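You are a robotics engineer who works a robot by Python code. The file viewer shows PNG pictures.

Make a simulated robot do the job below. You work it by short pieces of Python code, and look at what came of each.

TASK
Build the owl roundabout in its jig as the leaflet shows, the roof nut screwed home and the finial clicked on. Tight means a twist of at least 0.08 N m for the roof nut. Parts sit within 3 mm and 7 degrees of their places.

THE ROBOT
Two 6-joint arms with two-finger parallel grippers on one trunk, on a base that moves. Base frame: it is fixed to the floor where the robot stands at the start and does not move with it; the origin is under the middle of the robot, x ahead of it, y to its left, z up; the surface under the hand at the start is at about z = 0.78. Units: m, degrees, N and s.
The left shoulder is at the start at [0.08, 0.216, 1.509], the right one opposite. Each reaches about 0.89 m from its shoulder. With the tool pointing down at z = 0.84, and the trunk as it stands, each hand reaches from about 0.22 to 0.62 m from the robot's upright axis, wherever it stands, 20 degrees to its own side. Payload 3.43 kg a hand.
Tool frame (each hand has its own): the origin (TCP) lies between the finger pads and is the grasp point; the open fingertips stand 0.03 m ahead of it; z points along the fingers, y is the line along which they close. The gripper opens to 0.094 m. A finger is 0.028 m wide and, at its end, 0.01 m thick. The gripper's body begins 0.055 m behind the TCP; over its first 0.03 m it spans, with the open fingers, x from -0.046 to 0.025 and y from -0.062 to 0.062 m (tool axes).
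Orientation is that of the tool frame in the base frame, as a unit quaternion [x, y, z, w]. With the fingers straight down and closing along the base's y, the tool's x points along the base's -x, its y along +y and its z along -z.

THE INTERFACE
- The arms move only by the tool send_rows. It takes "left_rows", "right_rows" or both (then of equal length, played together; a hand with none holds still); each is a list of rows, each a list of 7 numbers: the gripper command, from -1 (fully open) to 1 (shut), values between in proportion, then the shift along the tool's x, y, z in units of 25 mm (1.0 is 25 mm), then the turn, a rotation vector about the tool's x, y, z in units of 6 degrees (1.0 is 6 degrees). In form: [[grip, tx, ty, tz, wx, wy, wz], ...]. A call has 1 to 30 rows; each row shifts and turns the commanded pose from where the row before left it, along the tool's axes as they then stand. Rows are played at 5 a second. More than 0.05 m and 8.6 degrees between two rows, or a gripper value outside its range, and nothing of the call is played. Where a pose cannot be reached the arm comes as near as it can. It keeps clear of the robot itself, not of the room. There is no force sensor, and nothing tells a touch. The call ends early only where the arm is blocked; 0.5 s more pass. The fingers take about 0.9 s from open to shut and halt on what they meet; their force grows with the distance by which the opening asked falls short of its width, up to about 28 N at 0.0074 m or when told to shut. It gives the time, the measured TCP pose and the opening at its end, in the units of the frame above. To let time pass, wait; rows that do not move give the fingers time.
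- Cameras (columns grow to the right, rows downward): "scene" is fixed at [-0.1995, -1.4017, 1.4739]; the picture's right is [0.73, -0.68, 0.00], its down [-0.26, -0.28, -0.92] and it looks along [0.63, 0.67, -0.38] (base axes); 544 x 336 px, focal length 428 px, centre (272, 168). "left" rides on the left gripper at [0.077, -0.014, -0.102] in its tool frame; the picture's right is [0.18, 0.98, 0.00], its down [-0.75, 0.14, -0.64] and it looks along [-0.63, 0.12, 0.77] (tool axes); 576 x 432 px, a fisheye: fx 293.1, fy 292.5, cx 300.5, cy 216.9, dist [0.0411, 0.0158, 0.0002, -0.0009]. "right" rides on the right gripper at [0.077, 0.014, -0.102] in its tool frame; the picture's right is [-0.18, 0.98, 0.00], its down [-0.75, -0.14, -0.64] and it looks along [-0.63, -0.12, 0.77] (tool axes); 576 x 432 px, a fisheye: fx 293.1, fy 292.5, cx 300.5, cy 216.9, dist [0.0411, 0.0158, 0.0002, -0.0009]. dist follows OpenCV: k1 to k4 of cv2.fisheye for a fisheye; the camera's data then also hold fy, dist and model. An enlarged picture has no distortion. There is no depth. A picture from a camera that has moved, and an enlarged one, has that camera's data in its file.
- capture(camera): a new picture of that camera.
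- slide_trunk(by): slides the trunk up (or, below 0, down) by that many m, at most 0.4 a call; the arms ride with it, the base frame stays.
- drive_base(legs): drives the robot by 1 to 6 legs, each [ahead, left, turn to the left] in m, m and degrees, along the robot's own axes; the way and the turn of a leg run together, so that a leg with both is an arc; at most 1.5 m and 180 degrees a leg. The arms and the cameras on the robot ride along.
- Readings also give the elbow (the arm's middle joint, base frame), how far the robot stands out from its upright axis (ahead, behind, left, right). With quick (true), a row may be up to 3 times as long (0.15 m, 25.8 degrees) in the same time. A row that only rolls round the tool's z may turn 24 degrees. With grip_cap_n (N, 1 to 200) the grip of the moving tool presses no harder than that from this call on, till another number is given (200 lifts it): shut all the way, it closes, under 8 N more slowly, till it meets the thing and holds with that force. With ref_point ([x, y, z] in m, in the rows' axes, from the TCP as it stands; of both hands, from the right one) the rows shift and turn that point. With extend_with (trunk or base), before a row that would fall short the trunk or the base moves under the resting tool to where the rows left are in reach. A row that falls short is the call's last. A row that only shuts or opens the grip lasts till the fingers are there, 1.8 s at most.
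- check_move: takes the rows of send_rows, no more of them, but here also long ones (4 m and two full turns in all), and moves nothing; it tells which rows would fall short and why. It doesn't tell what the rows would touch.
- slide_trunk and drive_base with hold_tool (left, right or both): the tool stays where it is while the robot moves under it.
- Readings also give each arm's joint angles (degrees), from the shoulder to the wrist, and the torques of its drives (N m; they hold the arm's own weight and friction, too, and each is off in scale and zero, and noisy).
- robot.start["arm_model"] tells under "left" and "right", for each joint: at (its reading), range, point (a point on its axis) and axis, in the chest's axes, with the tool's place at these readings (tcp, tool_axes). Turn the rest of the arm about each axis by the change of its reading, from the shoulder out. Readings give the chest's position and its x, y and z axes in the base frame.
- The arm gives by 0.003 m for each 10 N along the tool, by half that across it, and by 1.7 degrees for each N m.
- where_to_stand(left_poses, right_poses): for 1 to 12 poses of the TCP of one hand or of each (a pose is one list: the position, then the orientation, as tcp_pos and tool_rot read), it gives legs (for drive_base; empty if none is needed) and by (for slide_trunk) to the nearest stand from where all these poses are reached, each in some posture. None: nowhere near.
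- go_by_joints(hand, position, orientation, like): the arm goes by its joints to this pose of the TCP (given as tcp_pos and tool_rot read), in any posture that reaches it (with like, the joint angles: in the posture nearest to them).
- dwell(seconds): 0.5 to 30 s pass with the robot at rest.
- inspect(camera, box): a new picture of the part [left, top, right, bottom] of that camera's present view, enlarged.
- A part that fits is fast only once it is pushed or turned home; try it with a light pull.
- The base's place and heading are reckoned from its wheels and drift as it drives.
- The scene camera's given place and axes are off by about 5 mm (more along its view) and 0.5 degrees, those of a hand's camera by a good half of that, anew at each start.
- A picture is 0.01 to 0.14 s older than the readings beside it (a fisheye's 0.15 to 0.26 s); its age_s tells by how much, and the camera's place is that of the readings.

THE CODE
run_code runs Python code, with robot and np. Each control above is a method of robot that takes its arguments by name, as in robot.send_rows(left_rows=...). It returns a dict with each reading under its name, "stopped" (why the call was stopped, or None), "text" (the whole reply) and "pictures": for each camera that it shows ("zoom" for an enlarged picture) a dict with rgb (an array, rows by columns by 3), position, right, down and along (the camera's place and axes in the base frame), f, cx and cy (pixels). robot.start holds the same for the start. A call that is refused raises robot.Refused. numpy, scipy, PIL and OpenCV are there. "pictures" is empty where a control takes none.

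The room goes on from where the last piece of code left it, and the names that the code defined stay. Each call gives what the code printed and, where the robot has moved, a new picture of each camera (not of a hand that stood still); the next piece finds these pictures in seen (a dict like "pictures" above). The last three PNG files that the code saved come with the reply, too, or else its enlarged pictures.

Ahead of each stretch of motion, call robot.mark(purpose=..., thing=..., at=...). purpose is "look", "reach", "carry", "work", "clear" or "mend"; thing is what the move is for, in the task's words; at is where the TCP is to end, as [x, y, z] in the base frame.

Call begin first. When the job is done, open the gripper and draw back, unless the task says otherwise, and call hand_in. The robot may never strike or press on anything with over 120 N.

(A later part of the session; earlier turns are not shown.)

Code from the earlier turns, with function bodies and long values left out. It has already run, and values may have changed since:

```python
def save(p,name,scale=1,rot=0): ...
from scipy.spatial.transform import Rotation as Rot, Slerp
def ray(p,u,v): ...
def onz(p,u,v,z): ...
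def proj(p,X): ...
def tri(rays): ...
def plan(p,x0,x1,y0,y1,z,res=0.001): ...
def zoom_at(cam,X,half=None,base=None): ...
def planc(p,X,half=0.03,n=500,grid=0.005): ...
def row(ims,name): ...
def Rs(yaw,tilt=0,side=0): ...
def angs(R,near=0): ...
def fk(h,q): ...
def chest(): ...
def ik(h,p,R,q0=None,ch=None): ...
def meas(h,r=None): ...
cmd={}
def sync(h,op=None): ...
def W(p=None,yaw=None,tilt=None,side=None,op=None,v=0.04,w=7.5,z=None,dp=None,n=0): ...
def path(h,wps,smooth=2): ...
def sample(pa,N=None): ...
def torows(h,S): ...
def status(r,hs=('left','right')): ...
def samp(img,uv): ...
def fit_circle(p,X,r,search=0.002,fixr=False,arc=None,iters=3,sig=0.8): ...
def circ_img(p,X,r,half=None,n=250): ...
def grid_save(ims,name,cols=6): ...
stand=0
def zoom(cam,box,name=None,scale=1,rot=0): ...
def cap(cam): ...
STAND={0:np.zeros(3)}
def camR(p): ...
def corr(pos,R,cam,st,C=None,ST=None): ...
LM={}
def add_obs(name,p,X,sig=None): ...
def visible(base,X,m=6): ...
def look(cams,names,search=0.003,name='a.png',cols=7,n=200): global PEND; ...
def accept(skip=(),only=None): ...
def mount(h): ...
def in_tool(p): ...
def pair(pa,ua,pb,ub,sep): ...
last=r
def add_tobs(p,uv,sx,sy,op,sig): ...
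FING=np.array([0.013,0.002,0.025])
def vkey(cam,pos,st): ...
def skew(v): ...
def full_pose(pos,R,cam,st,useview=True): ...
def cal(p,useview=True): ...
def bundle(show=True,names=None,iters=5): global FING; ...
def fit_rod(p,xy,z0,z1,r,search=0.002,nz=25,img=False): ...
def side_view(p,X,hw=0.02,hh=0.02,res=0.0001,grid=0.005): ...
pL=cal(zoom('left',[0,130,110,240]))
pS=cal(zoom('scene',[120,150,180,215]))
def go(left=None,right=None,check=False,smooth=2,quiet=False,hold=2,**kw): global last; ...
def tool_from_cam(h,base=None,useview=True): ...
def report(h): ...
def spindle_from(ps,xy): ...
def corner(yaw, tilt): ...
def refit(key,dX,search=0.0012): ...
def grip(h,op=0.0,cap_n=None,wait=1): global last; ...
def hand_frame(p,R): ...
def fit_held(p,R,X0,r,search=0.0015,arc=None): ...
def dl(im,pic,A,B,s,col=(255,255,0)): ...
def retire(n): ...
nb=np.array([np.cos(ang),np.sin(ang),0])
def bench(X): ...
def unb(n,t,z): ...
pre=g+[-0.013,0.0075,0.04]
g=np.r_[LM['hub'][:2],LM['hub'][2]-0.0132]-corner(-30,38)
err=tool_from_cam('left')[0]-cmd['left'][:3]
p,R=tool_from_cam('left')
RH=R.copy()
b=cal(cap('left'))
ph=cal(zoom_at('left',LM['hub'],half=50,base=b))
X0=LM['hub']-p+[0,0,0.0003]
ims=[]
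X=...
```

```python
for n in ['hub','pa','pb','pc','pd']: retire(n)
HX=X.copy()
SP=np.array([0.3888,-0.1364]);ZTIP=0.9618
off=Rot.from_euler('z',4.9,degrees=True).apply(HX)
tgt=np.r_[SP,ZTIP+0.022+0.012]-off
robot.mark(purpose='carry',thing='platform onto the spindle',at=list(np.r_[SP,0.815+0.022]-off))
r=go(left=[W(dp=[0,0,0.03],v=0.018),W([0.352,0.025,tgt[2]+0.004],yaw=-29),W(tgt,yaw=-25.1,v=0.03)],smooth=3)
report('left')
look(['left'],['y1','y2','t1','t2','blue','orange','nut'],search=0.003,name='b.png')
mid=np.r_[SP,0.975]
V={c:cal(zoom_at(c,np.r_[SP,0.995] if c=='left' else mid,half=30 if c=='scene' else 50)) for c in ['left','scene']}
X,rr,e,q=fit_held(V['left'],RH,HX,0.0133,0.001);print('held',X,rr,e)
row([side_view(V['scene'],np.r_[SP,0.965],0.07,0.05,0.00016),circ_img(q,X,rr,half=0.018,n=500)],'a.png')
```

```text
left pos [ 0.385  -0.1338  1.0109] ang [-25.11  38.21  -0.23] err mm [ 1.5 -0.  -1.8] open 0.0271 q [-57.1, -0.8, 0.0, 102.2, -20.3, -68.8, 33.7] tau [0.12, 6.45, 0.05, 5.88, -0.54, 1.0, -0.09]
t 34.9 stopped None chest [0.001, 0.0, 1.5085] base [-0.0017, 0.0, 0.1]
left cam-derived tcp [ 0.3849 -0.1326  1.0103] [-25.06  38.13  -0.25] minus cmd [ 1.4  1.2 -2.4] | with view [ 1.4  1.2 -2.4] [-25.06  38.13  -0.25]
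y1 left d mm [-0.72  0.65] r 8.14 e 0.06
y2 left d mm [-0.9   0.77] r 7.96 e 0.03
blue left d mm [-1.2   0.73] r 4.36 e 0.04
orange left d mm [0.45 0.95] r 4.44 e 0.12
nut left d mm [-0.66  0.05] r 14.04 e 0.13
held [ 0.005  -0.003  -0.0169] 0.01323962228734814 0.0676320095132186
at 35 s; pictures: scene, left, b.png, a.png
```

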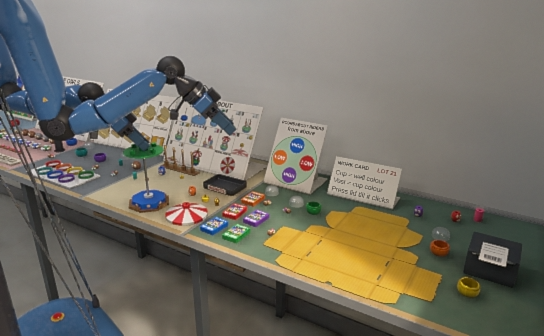

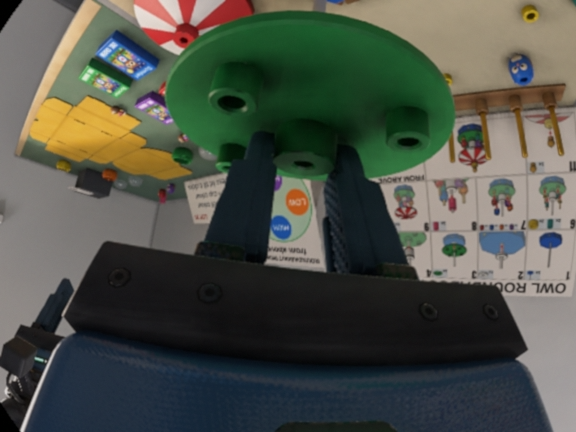

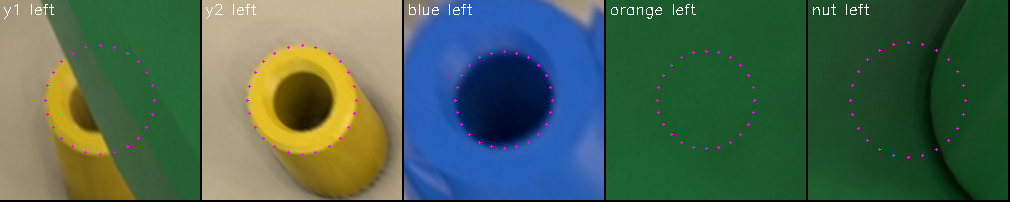

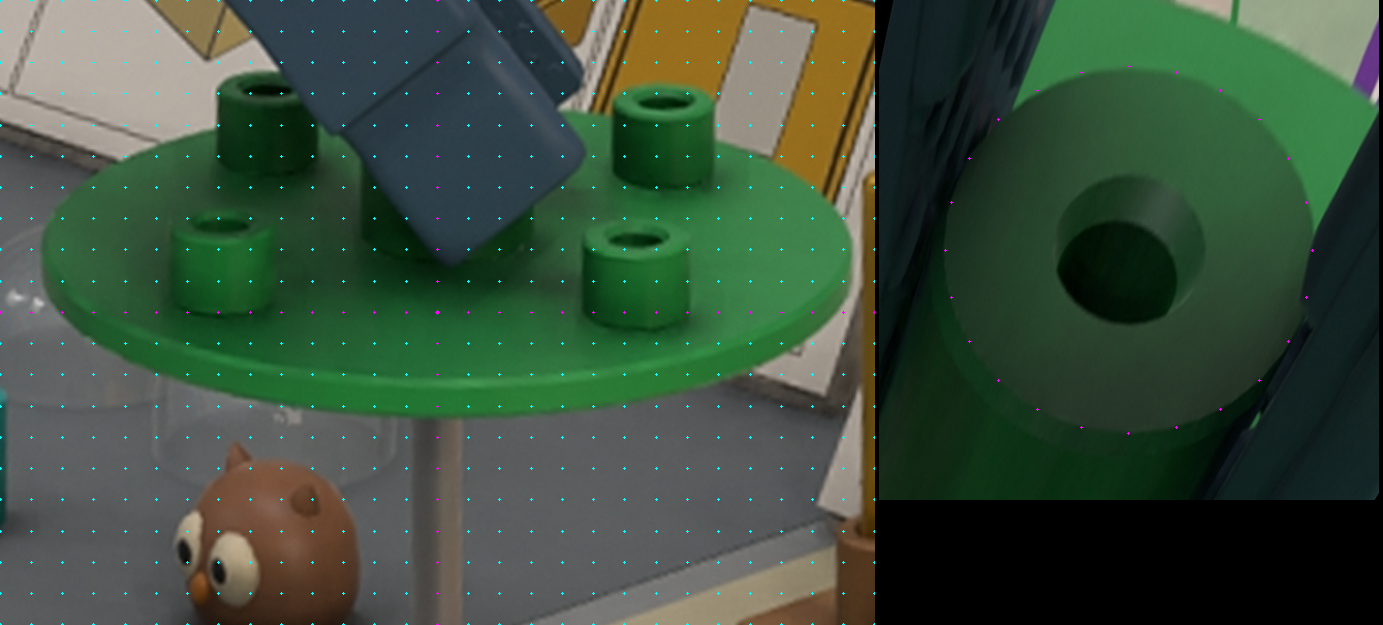

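```python
accept(only=['y2','blue']);bundle(show=False);report('left')
p,R=tool_from_cam('left');Hw=p+R@RH.T@X;print('hub world',Hw,(Hw[:2]-SP)*1000)
pl=cal(zoom('left',[295,0,345,50]))
f=fit_rod(pl,SP,0.868,0.888,0.004);print(round(f['o']*1000,2),round(f['k']*1000,2),f['r'],f['l'],'hub lateral',(Hw[:2]-SP)@f['l'][:2]*1000)
f2=fit_rod(cal(zoom_at('scene',np.r_[SP,0.92],half=30)),SP,0.90,0.945,0.004);print(round(f2['o']*1000,2),f2['l'],'hub lateral',(Hw[:2]-SP)@f2['l'][:2]*1000)
save(side_view(pl,np.r_[SP,0.88],0.015,0.025,0.00008),'a.png')
```

```text
left cam-derived tcp [ 0.3849 -0.1326  1.0103] [-25.06  38.13  -0.25] minus cmd [ 1.4  1.2 -2.4] | with view [ 1.7  0.7 -2.2] [-25.08  38.15  -0.25]
hub world [ 0.3905 -0.1357  0.9936] [1.6945 0.6615]
-0.8 0.8 0.003999999999999999 [0.3307 0.9437 0.    ] hub lateral 1.1846905199918436
-0.0 [-0.9064  0.4225  0.    ] hub lateral -1.2563989497867607
at 35 s; pictures: a.png
```

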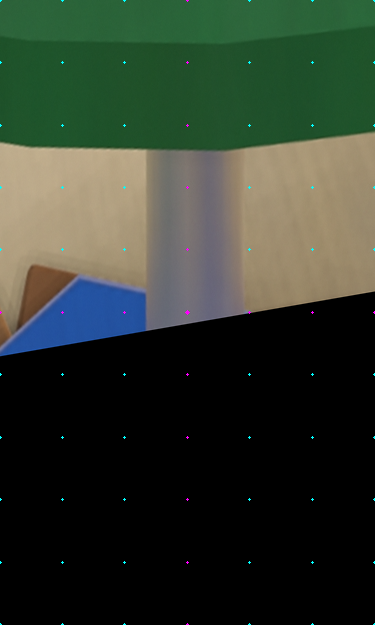

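```python
r=go(left=[W(dp=[-0.0022,-0.001,-0.005],v=0.004),W(dp=[0,0,-0.031],v=0.007)])
V={c:cal(zoom_at(c,np.r_[SP,0.955],half=30 if c=='scene' else 50)) for c in ['left','scene']}
X,rr,e,q=fit_held(V['left'],RH,HX,0.0133,0.001);print('held',X,rr,e)
row([side_view(V['scene'],np.r_[SP,0.935],0.07,0.05,0.00016),side_view(V['left'],np.r_[SP,0.955],0.02,0.02,0.00008)],'a.png')
```

```text
left pos [ 0.3808 -0.1353  0.9763] ang [-25.12  38.32  -0.2 ] err mm [-0.5 -0.5 -0.4] open 0.0271 q [-58.0, -1.2, 0.0, 96.4, -21.9, -63.3, 37.1] tau [-0.92, 6.24, 0.07, 5.91, -0.35, 0.82, -0.01]
t 37.9 stopped None chest [0.0013, -0.0002, 1.5085] base [-0.0017, 0.0, 0.1]
held [ 0.0046 -0.0029 -0.0169] 0.013187599766929306 0.05481588943497205
at 38 s; pictures: scene, left, a.png
```

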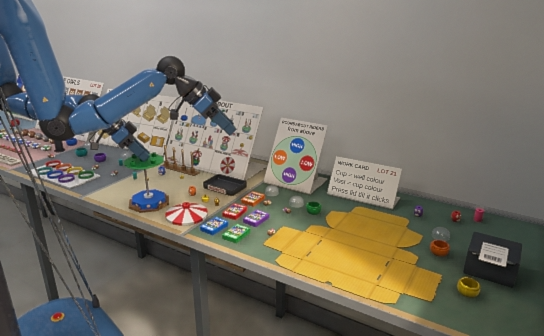

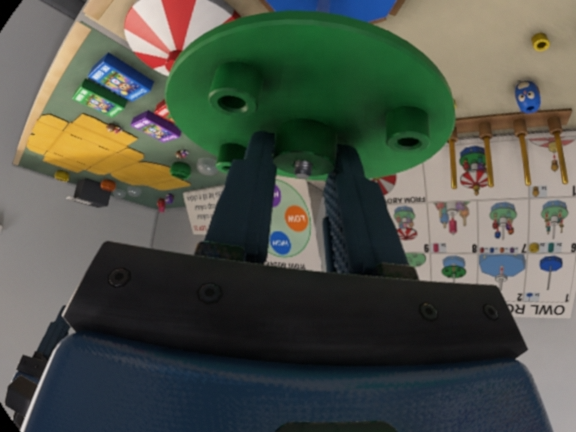

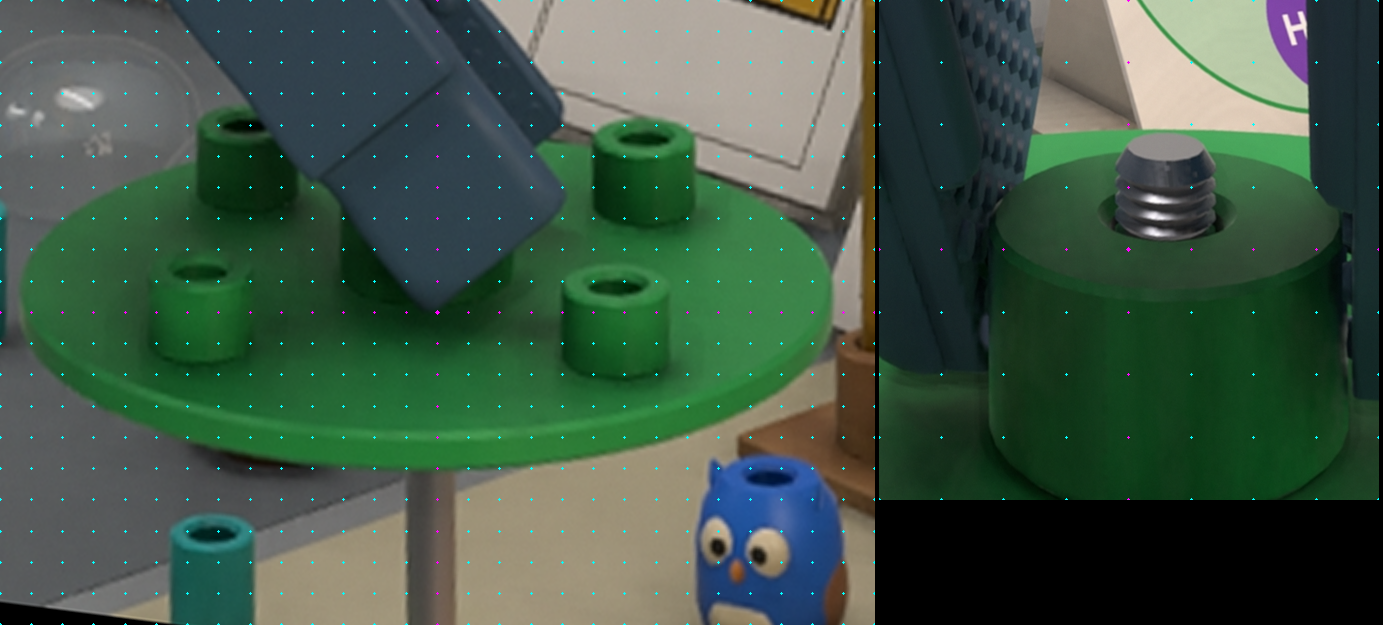

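```python
ps=cal(zoom_at('scene',np.r_[SP,0.86],half=45))
f2=fit_rod(ps,SP,0.82,0.90,0.004,search=0.003);print('scene',round(f2['o']*1000,2),round(f2['k']*1000,2))
f2=fit_rod(cal(pS),SP,0.82,0.90,0.004,search=0.003);print('scene at start',round(f2['o']*1000,2),round(f2['k']*1000,2))
look(['left'],['y2','blue'],search=0.003,name='b.png');accept();bundle(show=False);report('left')
p,R=tool_from_cam('left');Hw=p+R@RH.T@X;print('hub world',Hw,(Hw[:2]-SP)*1000)
pb=cal(zoom('left',[250,0,420,60]))
row([planc(pb,np.r_[SP,0.8072],0.07,700,0.01),planc(cal(pL),np.r_[SP,0.8072],0.07,700,0.01)],'a.png')
row([planc(ps,np.r_[SP,0.8072],0.08,700,0.01),planc(cal(pS),np.r_[SP,0.8072],0.08,700,0.01)],'c.png')
```

```text
scene 0.73 0.3
scene at start 0.09 0.0
y2 left d mm [0.74 0.65] r 8.03 e 0.02
blue left d mm [1.96 0.9 ] r 4.39 e 0.03
left cam-derived tcp [ 0.3794 -0.1355  0.9765] [-25.21  38.2   -0.18] minus cmd [-2.  -0.7 -0.1] | with view [-2.  -0.8 -0.7] [-25.19  38.18  -0.21]
hub world [ 0.3842 -0.1381  0.9591] [-4.6333 -1.6862]
at 38 s; pictures: b.png, a.png, c.png
```

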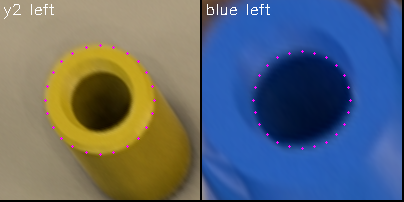

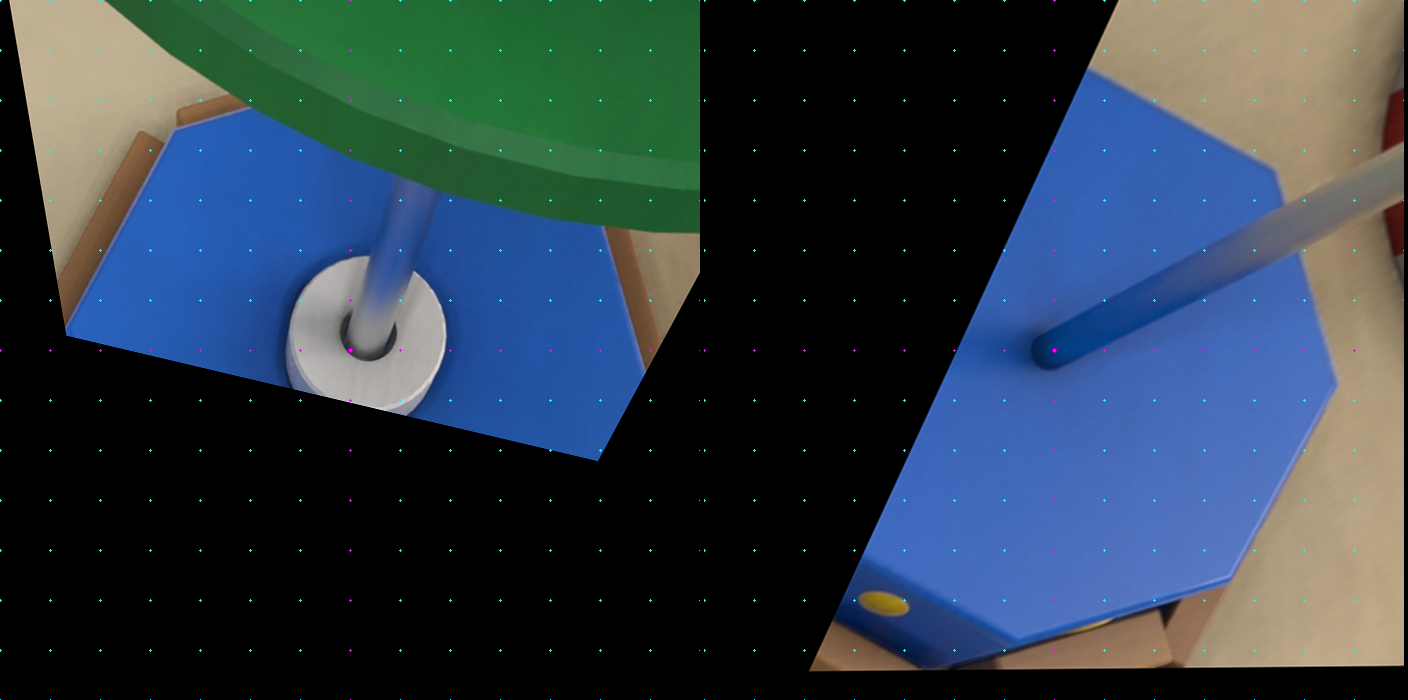

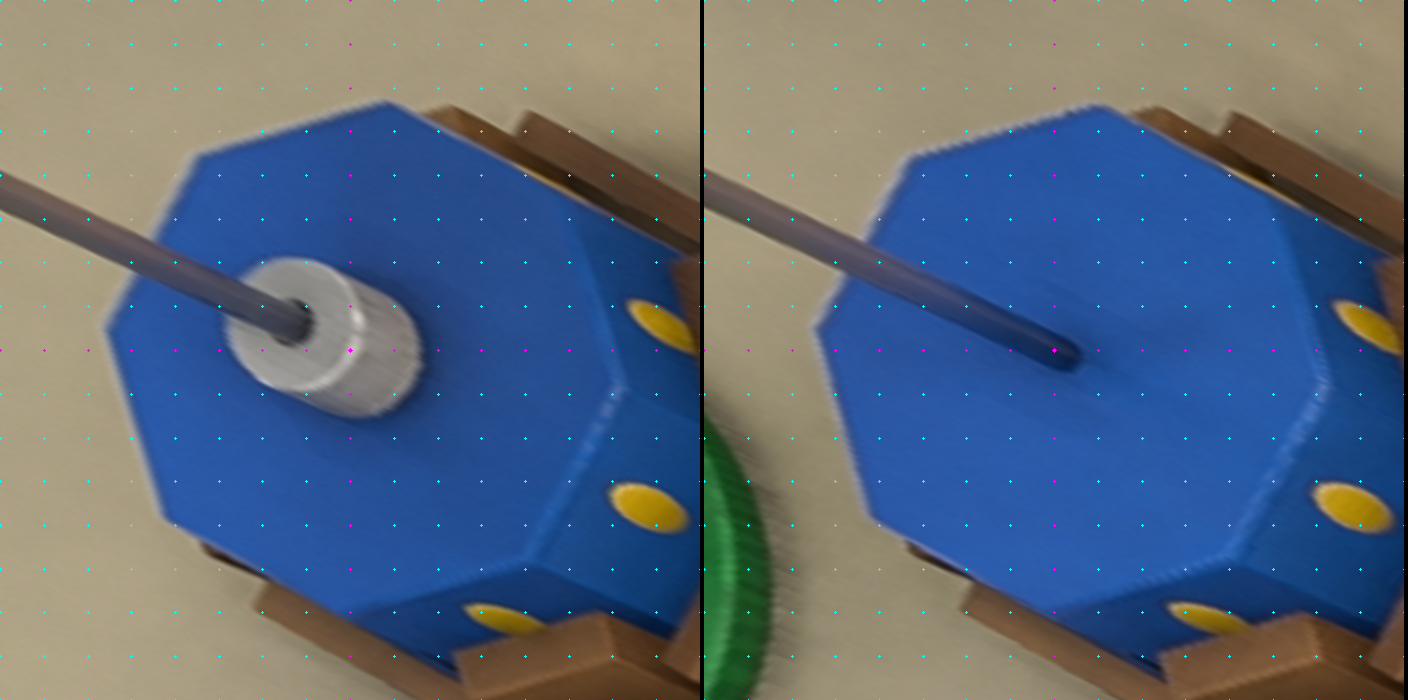

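```python
r=go(left=[W(dp=[0.0018,0.001,-0.015],v=0.012),W(dp=[0,0,-0.097],v=0.018),W(dp=[0,0,-0.0095],v=0.005)],smooth=3)
ps=cal(zoom_at('scene',np.r_[SP,0.86],half=45))
f2=fit_rod(ps,SP,0.90,0.95,0.004,search=0.003);print('scene',round(f2['o']*1000,2),round(f2['k']*1000,2))
look(['left'],['y2','blue','t1','y1'],search=0.003,name='b.png');report('left')
ps2=cal(zoom_at('scene',np.r_[SP,0.82],half=30))
save(side_view(ps2,np.r_[SP,0.815],0.08,0.04,0.00013),'a.png')
```

```text
left pos [ 0.3843 -0.1342  0.8967] ang [-25.12  38.32  -0.2 ] err mm [ 1.2 -0.4 41.5] open 0.0271 q [-57.3, 1.0, 0.0, 79.5, -25.4, -49.5, 43.5] tau [0.01, 6.54, 0.09, 5.74, -0.45, 0.66, -0.09]
t 39.6 stopped None chest [0.0013, -0.0005, 1.5085] base [-0.0017, 0.0, 0.1]
scene -0.67 0.0
y2 left d mm [-0.48 -2.24] r 7.78 e 0.14
blue left d mm [-0.16 -0.76] r 4.43 e 0.08
y1 left d mm [-2.14 -0.65] r 8.05 e 0.17
left cam-derived tcp [ 0.3832 -0.1338  0.896 ] [-25.12  38.15  -0.24] minus cmd [ 0.  -0.  40.8] | with view [ 0.  -0.  40.8] [-25.12  38.15  -0.24]
at 40 s; pictures: scene, left, b.png, a.png
```

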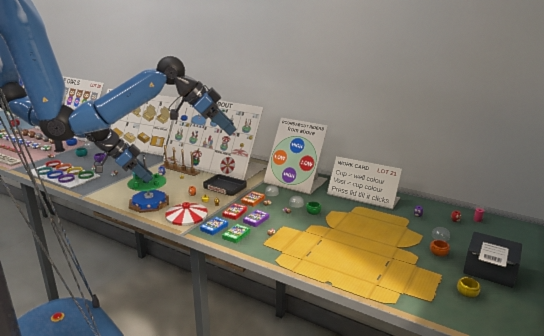

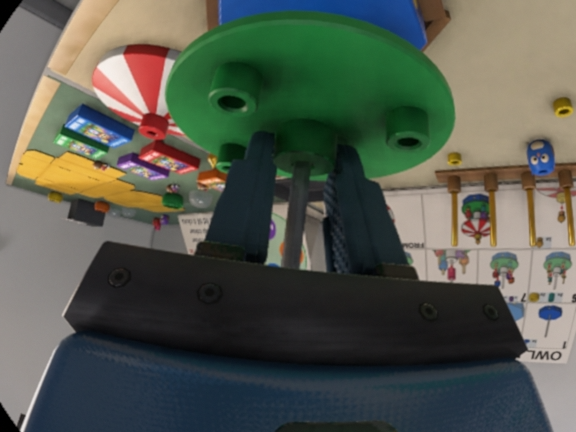

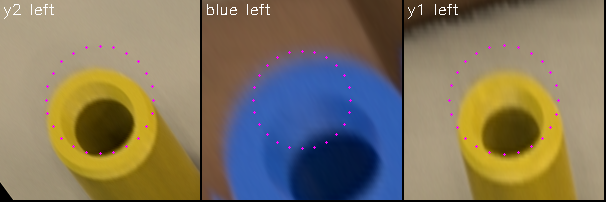

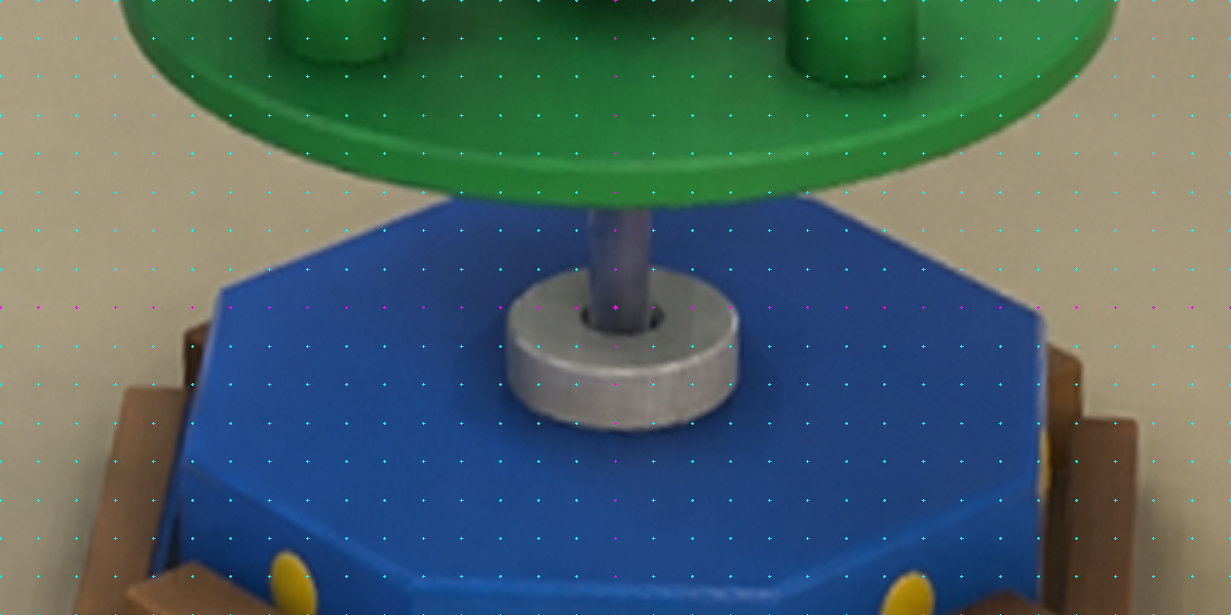

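```python
print(last['text'])
for z in (0.896,0.88,0.87,0.855): print(z,ik('left',np.r_[cmd['left'][:2],z],Rs(*cmd['left'][3:6])))
```

```text
t: 39.6
left_tcp_pos: [0.3843, -0.1342, 0.8967]
left_tool_rot: [0.206, 0.922, -0.073, 0.32]
left_opening: 0.0271
left_joint angles: [-57.3, 1.0, 0.0, 79.5, -25.4, -49.5, 43.5]
left_joint torques: [0.01, 6.54, 0.09, 5.74, -0.45, 0.66, -0.09]
left_elbow: [0.1023, 0.179, 1.1446]
left hand out of reach, approached as far as the arm can: row 7 (row 7: the arm would meet the robot's body; short by 0.015 m and 0.0 degrees)
right_tcp_pos: [0.4992, -0.449, 1.1205]
right_tool_rot: [0.241, 0.901, -0.096, 0.347]
right_opening: 0.0476
right_joint angles: [28.5, 1.7, 0.0, 117.9, -1.2, -77.4, 1.1]
right_joint torques: [-0.53, 12.25, 0.24, 6.05, -0.1, 0.48, 0.02]
right_elbow: [0.1226, -0.2379, 1.1479]
left joints allow a turn about the tool's z of: [210.0, -120.0]
trunk travel left (down, up): [-0.84, 0.0]
robot x, y, heading: [-0.0017, 0.0, 0.1]
stands out: [0.543, 0.332, 0.312, 0.493]
chest position: [0.0013, -0.0005, 1.5085]
chest axes: [[1.0, 0.0, -0.0003], [0.0, 1.0, 0.0003], [0.0003, -0.0003, 1.0]]
0.896 (array([-57.5,   1. ,   0. ,  79.4, -25.6, -49.9,  43.7]), 0.0, array([0.104, 0.179, 1.147]))
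0.88 (array([-57.5,   1.8,   0. ,  75.4, -26.8, -47.1,  45.6]), 0.0, array([0.107, 0.174, 1.148]))
0.87 (array([-57.5,   2.5,   0. ,  72.8, -27.7, -45.3,  46.9]), 0.0, array([0.109, 0.171, 1.148]))
0.855 (array([-57.5,   3.6,   0. ,  68.6, -29.2, -42.6,  49. ]), 0.0, array([0.113, 0.165, 1.149]))
at 40 s; pictures: none, as the robot has not moved
```

```python
cmd['left'][2]=0.8965
def chk(h,wps,smooth=1):
    S=sample(path(h,wps,smooth));t=robot.check_move(**{h+'_rows':torows(h,S)[:30]})['text'];print(len(S),t)
chk('left',[W(z=0.855,v=0.005)])
for y in (-30,-35,-45): chk('left',[W(yaw=y,w=3),W(z=0.855,v=0.005)])
for y in (-20,-10): chk('left',[W(yaw=y,w=3),W(z=0.855,v=0.005)])
for dx in (0.01,0.02,0.04): chk('left',[W(dp=[dx,0,0]),W(z=0.855,v=0.005)])
for dy in (0.02,0.05): chk('left',[W(dp=[0,dy,0]),W(z=0.855,v=0.005)])
save(zoom('scene',[0,100,200,336]),'a.png',2)
```

```text
9 left hand would fall short: row 1, 2, 3, 4, 5, 6, 7, 8, 9 (row 1: the arm would meet the robot's body; short by 0.003 m and 0.0 degrees; the last pose is in reach with the trunk moved by -0.05 m; with extend_with the robot looks for a place from which the rows are in reach)
10 every row is in reach
12 every row is in reach
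15 every row is in reach
10 left hand would fall short: row 1, 3, 4, 5, 6, 7, 8, 9, 10 (row 1: the arm would meet the robot's body; short by 0.0 m and 3.0 degrees; the last pose is in reach with the trunk moved by -0.1 m; with extend_with the robot looks for a place from which the rows are in reach)
14 left hand would fall short: row 6, 7, 8, 9, 10, 11, 12, 13, 14 (row 6: the arm would meet the robot's body; short by 0.003 m and 1.0 degrees; no clear posture reaches the last pose from here; it does with the base -0.071 m ahead and -0.071 to the left; it does with the tool turned by [-12.0, 2.0, -9.0] degrees about the base axes; with extend_with the robot looks for a place from which the rows are in reach)
9 every row is in reach
9 every row is in reach
10 every row is in reach
9 every row is in reach
10 every row is in reach
at 40 s; pictures: scene, a.png
```

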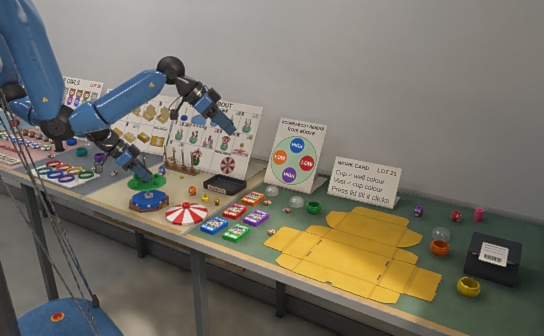

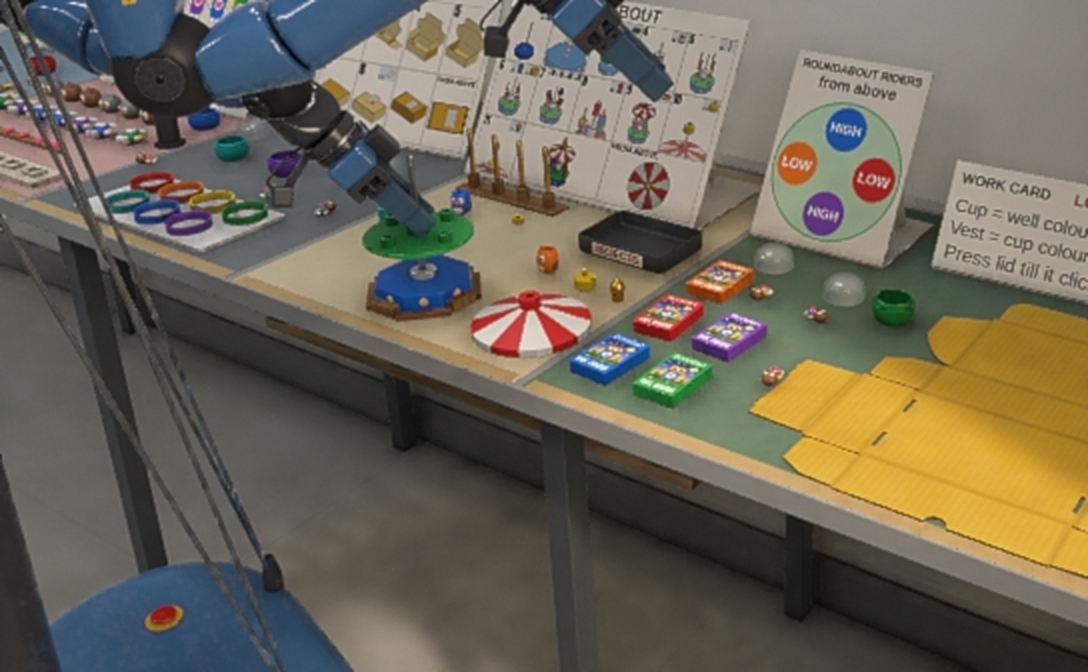

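```python
def go(left=None,right=None,check=False,smooth=2,quiet=False,hold=2,force=False,**kw):
    global last
    P={h:path(h,w,smooth) for h,w in (('left',left),('right',right)) if w}
    N=max(p[2] for p in P.values())
    S={h:sample(p,N) for h,p in P.items()}
    k=int(np.ceil(N/30))
    t=robot.check_move(**{h+'_rows':torows(h,S[h][::-1][::k][::-1]) for h in S})['text']
    if check:
        for h in S:
            q=None
            for i,e in enumerate(S[h]):
                q,er,el=ik(h,e[:3],Rs(*e[3:6]),q)
                if i%4==0 or i==N-1: print(h,i,e.round(3),q,er,el)
        print(N,t);return
    if 'every row is in reach' not in t and not force: raise RuntimeError('NOT RUN: '+t)
    if hold:
        S={h:np.vstack([s]+[s[-1:]]*hold) for h,s in S.items()};N+=hold
    nch=int(np.ceil(N/30));sz=int(np.ceil(N/nch))
    for a in range(0,N,sz):
        r=robot.send_rows(**{h+'_rows':torows(h,S[h][a:a+sz]) for h in S},**kw)
        for h in S: cmd[h]=S[h][a:a+sz][-1].copy()
        last=r
        if r['stopped'] or 'out of reach' in r['text']:
            raise RuntimeError('STOPPED '+r['text'])
    if not quiet: status(r,tuple(S))
    return r
for y in (-26,-27,-28,-29): chk('left',[W(yaw=y,w=3),W(z=0.853,v=0.005)])
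```

```text
9 left hand would fall short: row 3, 4, 5, 6, 7, 8, 9 (row 3: the arm would meet the robot's body; short by 0.005 m and 0.0 degrees; the last pose is in reach with the trunk moved by -0.05 m; with extend_with the robot looks for a place from which the rows are in reach)
10 every row is in reach
10 every row is in reach
10 every row is in reach
at 40 s; pictures: scene
```

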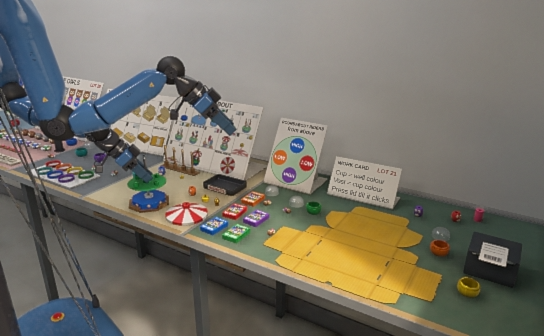

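```python
r=go(left=[W(dp=[-0.0003,0,-0.006],yaw=-27.3,w=3,v=0.008),W(z=0.862,v=0.014),W(z=0.8545,v=0.005)],smooth=2)
report('left')
ps=cal(zoom_at('scene',np.r_[SP,0.86],half=45))
f2=fit_rod(ps,SP,0.90,0.95,0.004,search=0.003);print('scene',round(f2['o']*1000,2),round(f2['k']*1000,2))
ps2=cal(zoom_at('scene',np.r_[SP,0.82],half=30))
save(side_view(ps2,np.r_[SP,0.82],0.08,0.04,0.00013),'a.png')
```

```text
left pos [ 0.3839 -0.1334  0.8558] ang [-26.96  38.11  -0.24] err mm [1.1 0.4 1.3] open 0.0271 q [-56.5, 3.2, 0.0, 69.1, -27.1, -41.0, 45.2] tau [1.49, 7.24, 0.03, 5.1, -0.91, 0.47, -0.1]
t 41.2 stopped None chest [-0.0, -0.0001, 1.5085] base [-0.0018, 0.0, 0.1]
left cam-derived tcp [ 0.3841 -0.1339  0.8555] [-27.01  38.15  -0.4 ] minus cmd [ 1.3 -0.1  1. ] | with view [ 1.3 -0.1  1. ] [-27.01  38.15  -0.4 ]
scene -0.67 -0.1
at 41 s; pictures: scene, left, a.png
```

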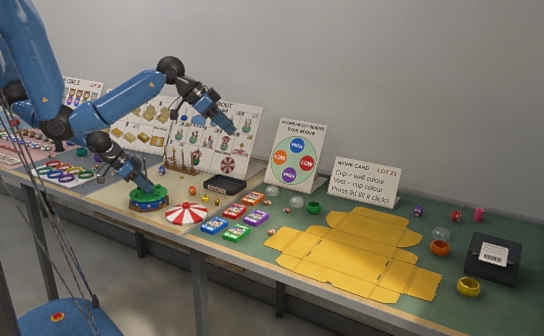

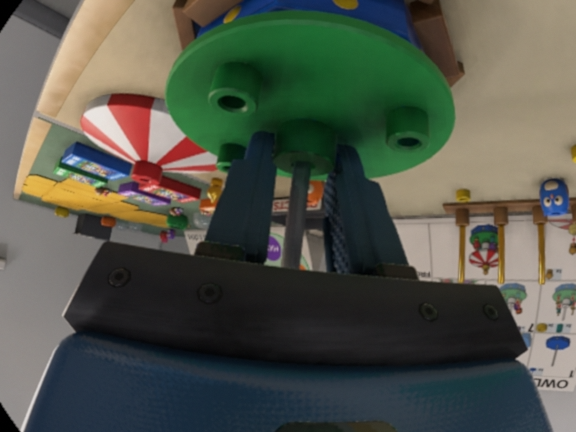

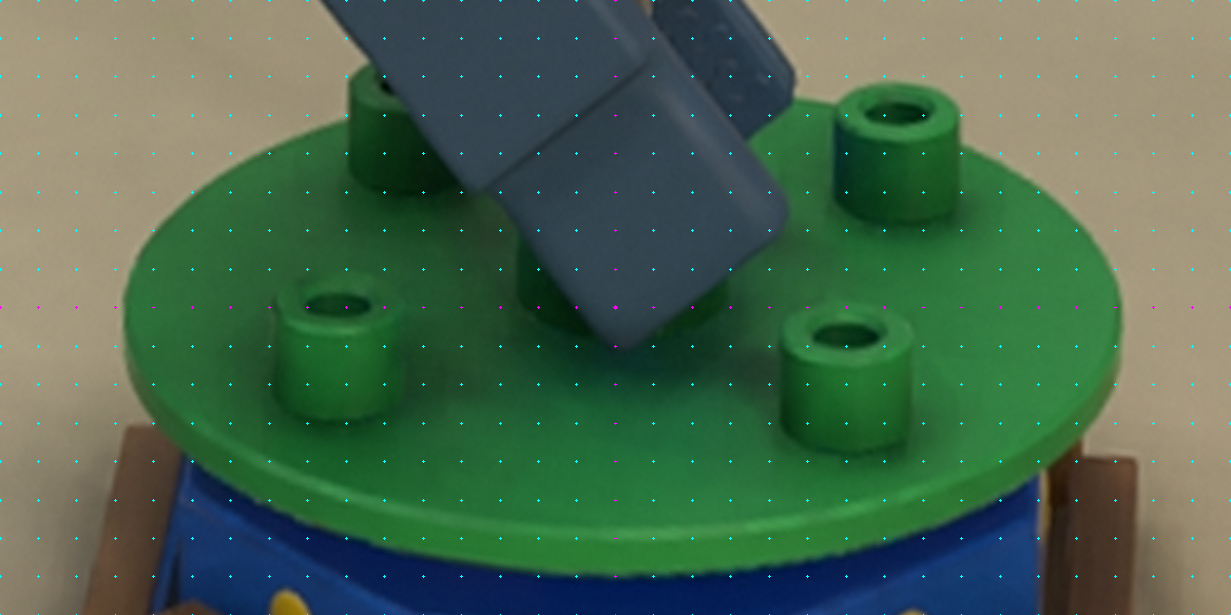

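```python
robot.mark(purpose='clear',thing='platform',at=[0.36,0.30,1.06])
grip('left',0.048,wait=0)
sc=cal(cap('scene'))
for z in (0.15,0.25,0.35,0.45):
    print(z,[onz(sc,u,v,z)[:2].round(3) for u,v in [(19,322),(30,310),(50,301),(72,298),(90,299),(104,310),(122,336),(57,316)]])
for n,(u,v) in dict(leg1=(52,300),legB=(141,257),legB2=(281,316)).items(): print(n,bench(onz(sc,u,v,0.0)))
for n,(u,v) in dict(leg1L=(21,184),leg1R=(36,188),leg2L=(190,247),leg2R=(205,252),woodL=(93,212),woodR=(243,271)).items():
    o,d=ray(sc,u,v);print(n,[bench(o+d*(k-o@nb)/(d@nb)).round(3) for k in (0.25,0.3,0.4)])
go(left=[W(dp=[-0.012,0.008,0.05],v=0.025,yaw=-30),W([0.33,-0.07,0.98],yaw=-30),W([0.36,0.30,1.06],yaw=20,tilt=40)],check=True,smooth=3)
```

```text
left opening 0.0481 t 42.2 None
0.15 [array([-0.02 ,  0.384]), array([0.037, 0.433]), array([0.122, 0.436]), array([0.203, 0.39 ]), array([0.262, 0.327]), array([0.279, 0.212]), array([0.27, 0.01]), array([0.112, 0.313])]
0.25 [array([-0.034,  0.248]), array([0.018, 0.294]), array([0.097, 0.297]), array([0.173, 0.254]), array([0.227, 0.196]), array([0.243, 0.089]), array([ 0.235, -0.097]), array([0.089, 0.183])]
0.35 [array([-0.048,  0.113]), array([0.   , 0.155]), array([0.072, 0.157]), array([0.142, 0.118]), array([0.192, 0.065]), array([ 0.206, -0.033]), array([ 0.199, -0.204]), array([0.065, 0.052])]
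0.45 [array([-0.062, -0.023]), array([-0.018,  0.015]), array([0.048, 0.018]), array([ 0.111, -0.018]), array([ 0.156, -0.067]), array([ 0.17 , -0.156]), array([ 0.163, -0.312]), array([ 0.041, -0.078])]
leg1 [0.3352 0.5783 0.    ]
legB [0.8447 0.4865 0.    ]
legB2 [ 0.8592 -0.4739  0.    ]
leg1L [array([0.25 , 0.428, 0.724]), array([0.3  , 0.533, 0.678]), array([0.4  , 0.743, 0.587])]
leg1R [array([0.25 , 0.318, 0.733]), array([0.3  , 0.416, 0.689]), array([0.4  , 0.613, 0.599])]
leg2L [array([ 0.25 , -0.499,  0.74 ]), array([ 0.3  , -0.45 ,  0.695]), array([ 0.4  , -0.352,  0.606])]
leg2R [array([ 0.25 , -0.559,  0.743]), array([ 0.3  , -0.513,  0.699]), array([ 0.4  , -0.423,  0.61 ])]
woodL [array([ 0.25 , -0.034,  0.727]), array([0.3  , 0.043, 0.681]), array([0.4  , 0.197, 0.591])]
woodR [array([ 0.25 , -0.698,  0.729]), array([ 0.3  , -0.661,  0.683]), array([ 0.4  , -0.588,  0.593])]
left 0 [  0.381  -0.133   0.861 -27.64   38.      0.      0.048] [-57.    2.6   0.   70.6 -26.8 -42.1  44.5] 0.0 [0.11  0.172 1.15 ]
left 4 [  0.344  -0.089   0.954 -29.959  38.002   0.      0.048] [-57.6 -10.7   0.  101.7 -19.7 -57.9  33.2] 0.0 [0.064 0.243 1.147]
left 8 [  0.339   0.043   1.004 -14.74   38.61    0.      0.048] [-46.4 -25.8   0.  121.9 -21.4 -63.5  35.6] 0.0 [-0.005  0.307  1.168]
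left 12 [ 0.351  0.19   1.036  5.111 39.404  0.     0.048] [-15.3 -34.3   0.  131.8 -14.7 -60.7  23.4] 0.0 [-0.087  0.263  1.19 ]
left 16 [ 0.36   0.3    1.06  20.    40.     0.     0.048] [ 13.8 -31.5   0.  134.5  -4.4 -63.2   6.7] 0.0 [-0.072  0.179  1.182]
17 every row is in reach
at 42 s; pictures: scene, left
```

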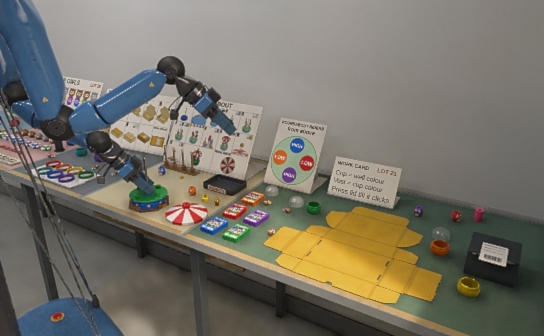

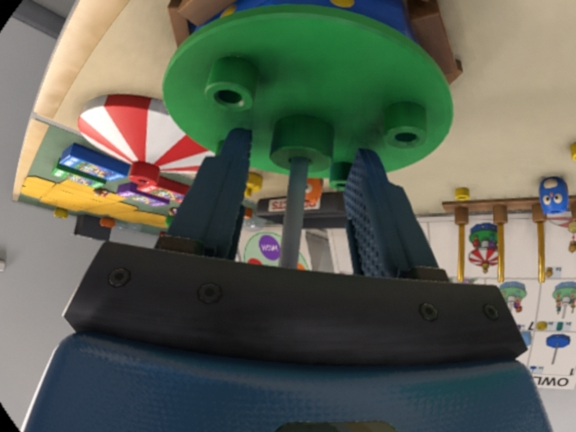

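```python
robot.mark(purpose='clear',thing='platform',at=[0.40,0.30,1.10])
r=go(left=[W(dp=[-0.012,0.008,0.05],v=0.025,yaw=-30),W([0.33,-0.07,0.98],yaw=-30),W([0.40,0.30,1.10],yaw=10,tilt=40)],smooth=3)
ps=cal(zoom_at('scene',np.r_[SP,0.86],half=45));save(ps,'a.png',2)
f2=fit_rod(ps,SP,0.86,0.95,0.004,search=0.003);print('scene',round(f2['o']*1000,2),round(f2['k']*1000,2))
b=zoom('left',[500,60,576,200],'b.png',1.4,180)
```

```text
left pos [0.4019 0.2997 1.0977] ang [10.46 40.25 -0.54] err mm [ 1.9 -0.3 -2.3] open 0.0481 q [18.3, -22.6, 0.0, 136.7, 5.8, -74.3, -7.6] tau [-0.35, 1.32, 0.2, 5.44, 0.13, 1.05, -0.02]
t 46.5 stopped None chest [0.0012, 0.001, 1.5099] base [-0.0017, 0.0, 0.1]
scene -0.67 -0.1
at 46 s; pictures: scene, left, a.png, b.png
```

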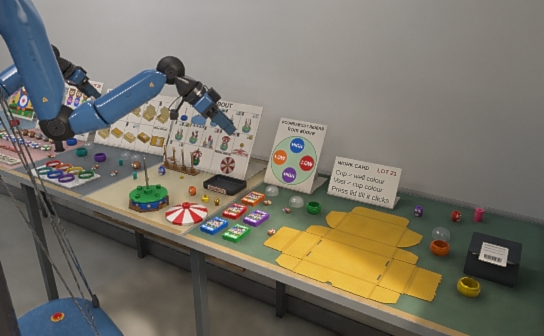

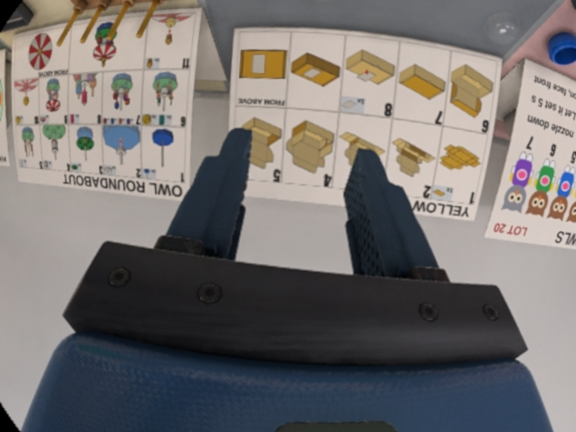

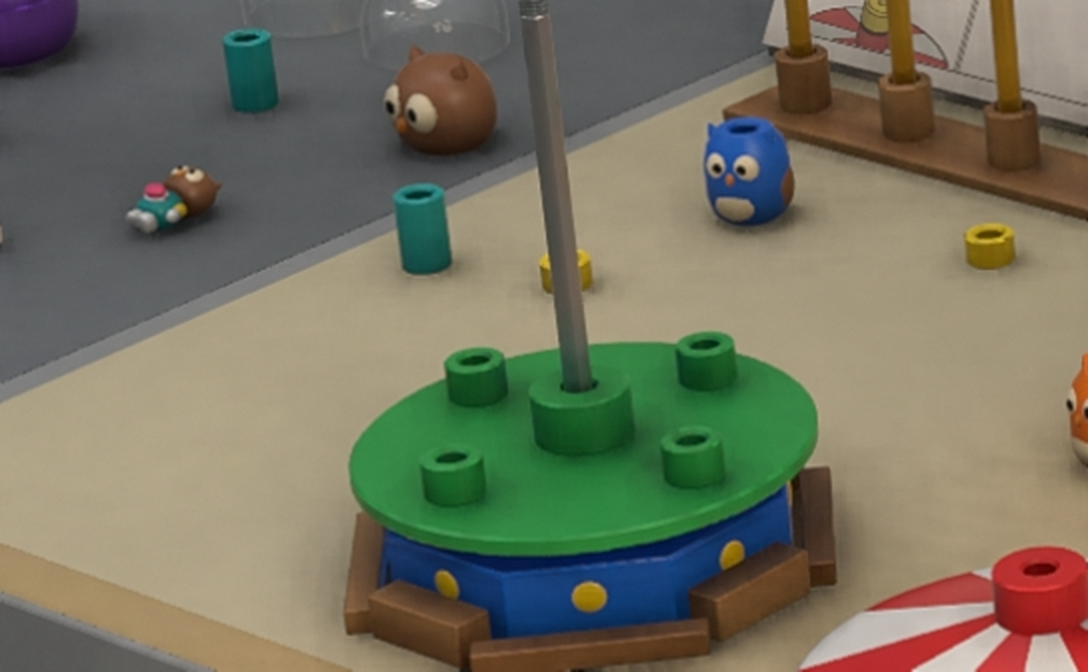

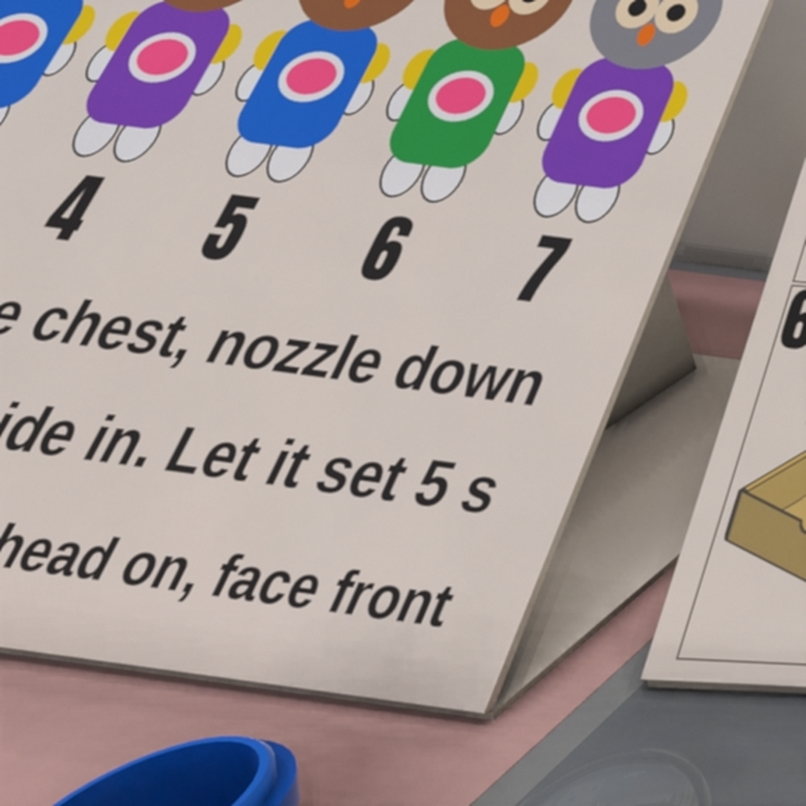

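```python
def base_pose(r=None):
    r=r or last
    a=np.array(r['chest axes']);x,y,h=r['robot x, y, heading']
    return np.array([r['chest position'][0],r['chest position'][1],np.degrees(np.arctan2(a[0,1],a[0,0]))])
def leg(a,b):
    th=np.radians(b[2]-a[2]);c,s=np.cos(np.radians(a[2])),np.sin(np.radians(a[2]))
    d=np.array([[c,s],[-s,c]])@(np.array(b[:2])-a[:2])
    if abs(th)>1e-4:
        Vm=np.array([[np.sin(th),-(1-np.cos(th))],[1-np.cos(th),np.sin(th)]])/th;d=np.linalg.solve(Vm,d)
    return [float(d[0]),float(d[1]),float(np.degrees(th))]
def bp(n,t,h=15.5): return np.r_[unb(n,t,0)[:2],h]
def drive(poses):
    global last,stand
    a=base_pose();legs=[];p=a
    for b in poses: legs.append(leg(p,np.array(b,float)));p=np.array(b,float)
    print('legs',np.round(legs,3))
    r=robot.drive_base(legs=legs);last=r;b=base_pose()
    Z=Rot.from_euler('z',b[2]-a[2],degrees=True).as_matrix()
    for h in cmd:
        cmd[h][:3]=Z@(cmd[h][:3]-[a[0],a[1],0])+[b[0],b[1],0];cmd[h][3]+=b[2]-a[2]
    STAND[stand+1]=STAND[stand].copy();stand+=1
    print(r['text'].split('\n')[-3:],'stopped',r['stopped']);status(r);print('bench',bench(np.r_[b[:2],0]),b[2])
    return r
print(last['text'])
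robot.mark(purpose='look',thing='white drum of step 4',at=list(unb(0.35,1.25,1.10)))
r=drive([bp(-0.04,0.12),bp(-0.04,0.95)])
save(cap('left'),'a.png',2,180);save(cap('right'),'b.png',2,180)
```

```text
t: 46.5
left_tcp_pos: [0.4019, 0.2997, 1.0977]
left_tool_rot: [-0.084, 0.935, 0.027, 0.343]
left_opening: 0.0481
left_joint angles: [18.3, -22.6, 0.0, 136.7, 5.8, -74.3, -7.6]
left_joint torques: [-0.35, 1.32, 0.2, 5.44, 0.13, 1.05, -0.02]
left_elbow: [-0.02, 0.1844, 1.1626]
right_tcp_pos: [0.5002, -0.4487, 1.1202]
right_tool_rot: [0.241, 0.901, -0.096, 0.347]
right_opening: 0.0476
right_joint angles: [28.5, 1.7, 0.0, 117.9, -1.2, -77.4, 1.1]
right_joint torques: [-0.2, 13.01, 0.44, 6.06, -0.09, 0.43, 0.03]
right_elbow: [0.1215, -0.2362, 1.1473]
left joints allow a turn about the tool's z of: [160.0, -180.0]
trunk travel left (down, up): [-0.84, 0.0]
robot x, y, heading: [-0.0017, 0.0, 0.1]
stands out: [0.543, 0.332, 0.345, 0.493]
chest position: [0.0012, 0.001, 1.5099]
chest axes: [[1.0, 0.0, -0.0002], [0.0, 1.0, 0.0], [0.0002, 0.0, 1.0]]
legs [[-0.057  0.113 15.5  ]
 [-0.     0.83   0.   ]]
['stands out: [0.543, 0.398, 0.364, 0.492]', 'chest position: [-0.2947, 0.902, 1.5075]', 'chest axes: [[0.9581, 0.2863, -0.0002], [-0.2863, 0.9581, -0.0014], [-0.0003, 0.0014, 1.0]]'] stopped None
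left pos [0.0033 1.3029 1.0999] ang [27.01 40.22 -0.41] err mm [ 1.5  0.2 -0.1] open 0.0481 q [18.1, -22.5, 0.0, 136.7, 5.5, -74.3, -7.4] tau [-0.23, 1.65, 0.19, 5.36, 0.19, 0.99, -0.05]
right pos [0.3122 0.614  1.1219] ang [-13.1   42.17  -0.49] err mm [-0.1  1.1  1.7] open 0.0476 q [28.6, 1.8, 0.0, 117.9, -1.1, -77.6, 1.1] tau [0.01, 13.22, 0.19, 6.17, -0.16, 0.45, 0.07]
t 52.6 stopped None chest [-0.2947, 0.902, 1.5075] base [-0.2932, 0.9003, 16.6]
bench [-0.0429  0.9479  0.    ] 16.637228117396813
at 53 s; pictures: scene, right, left, a.png, b.png
```

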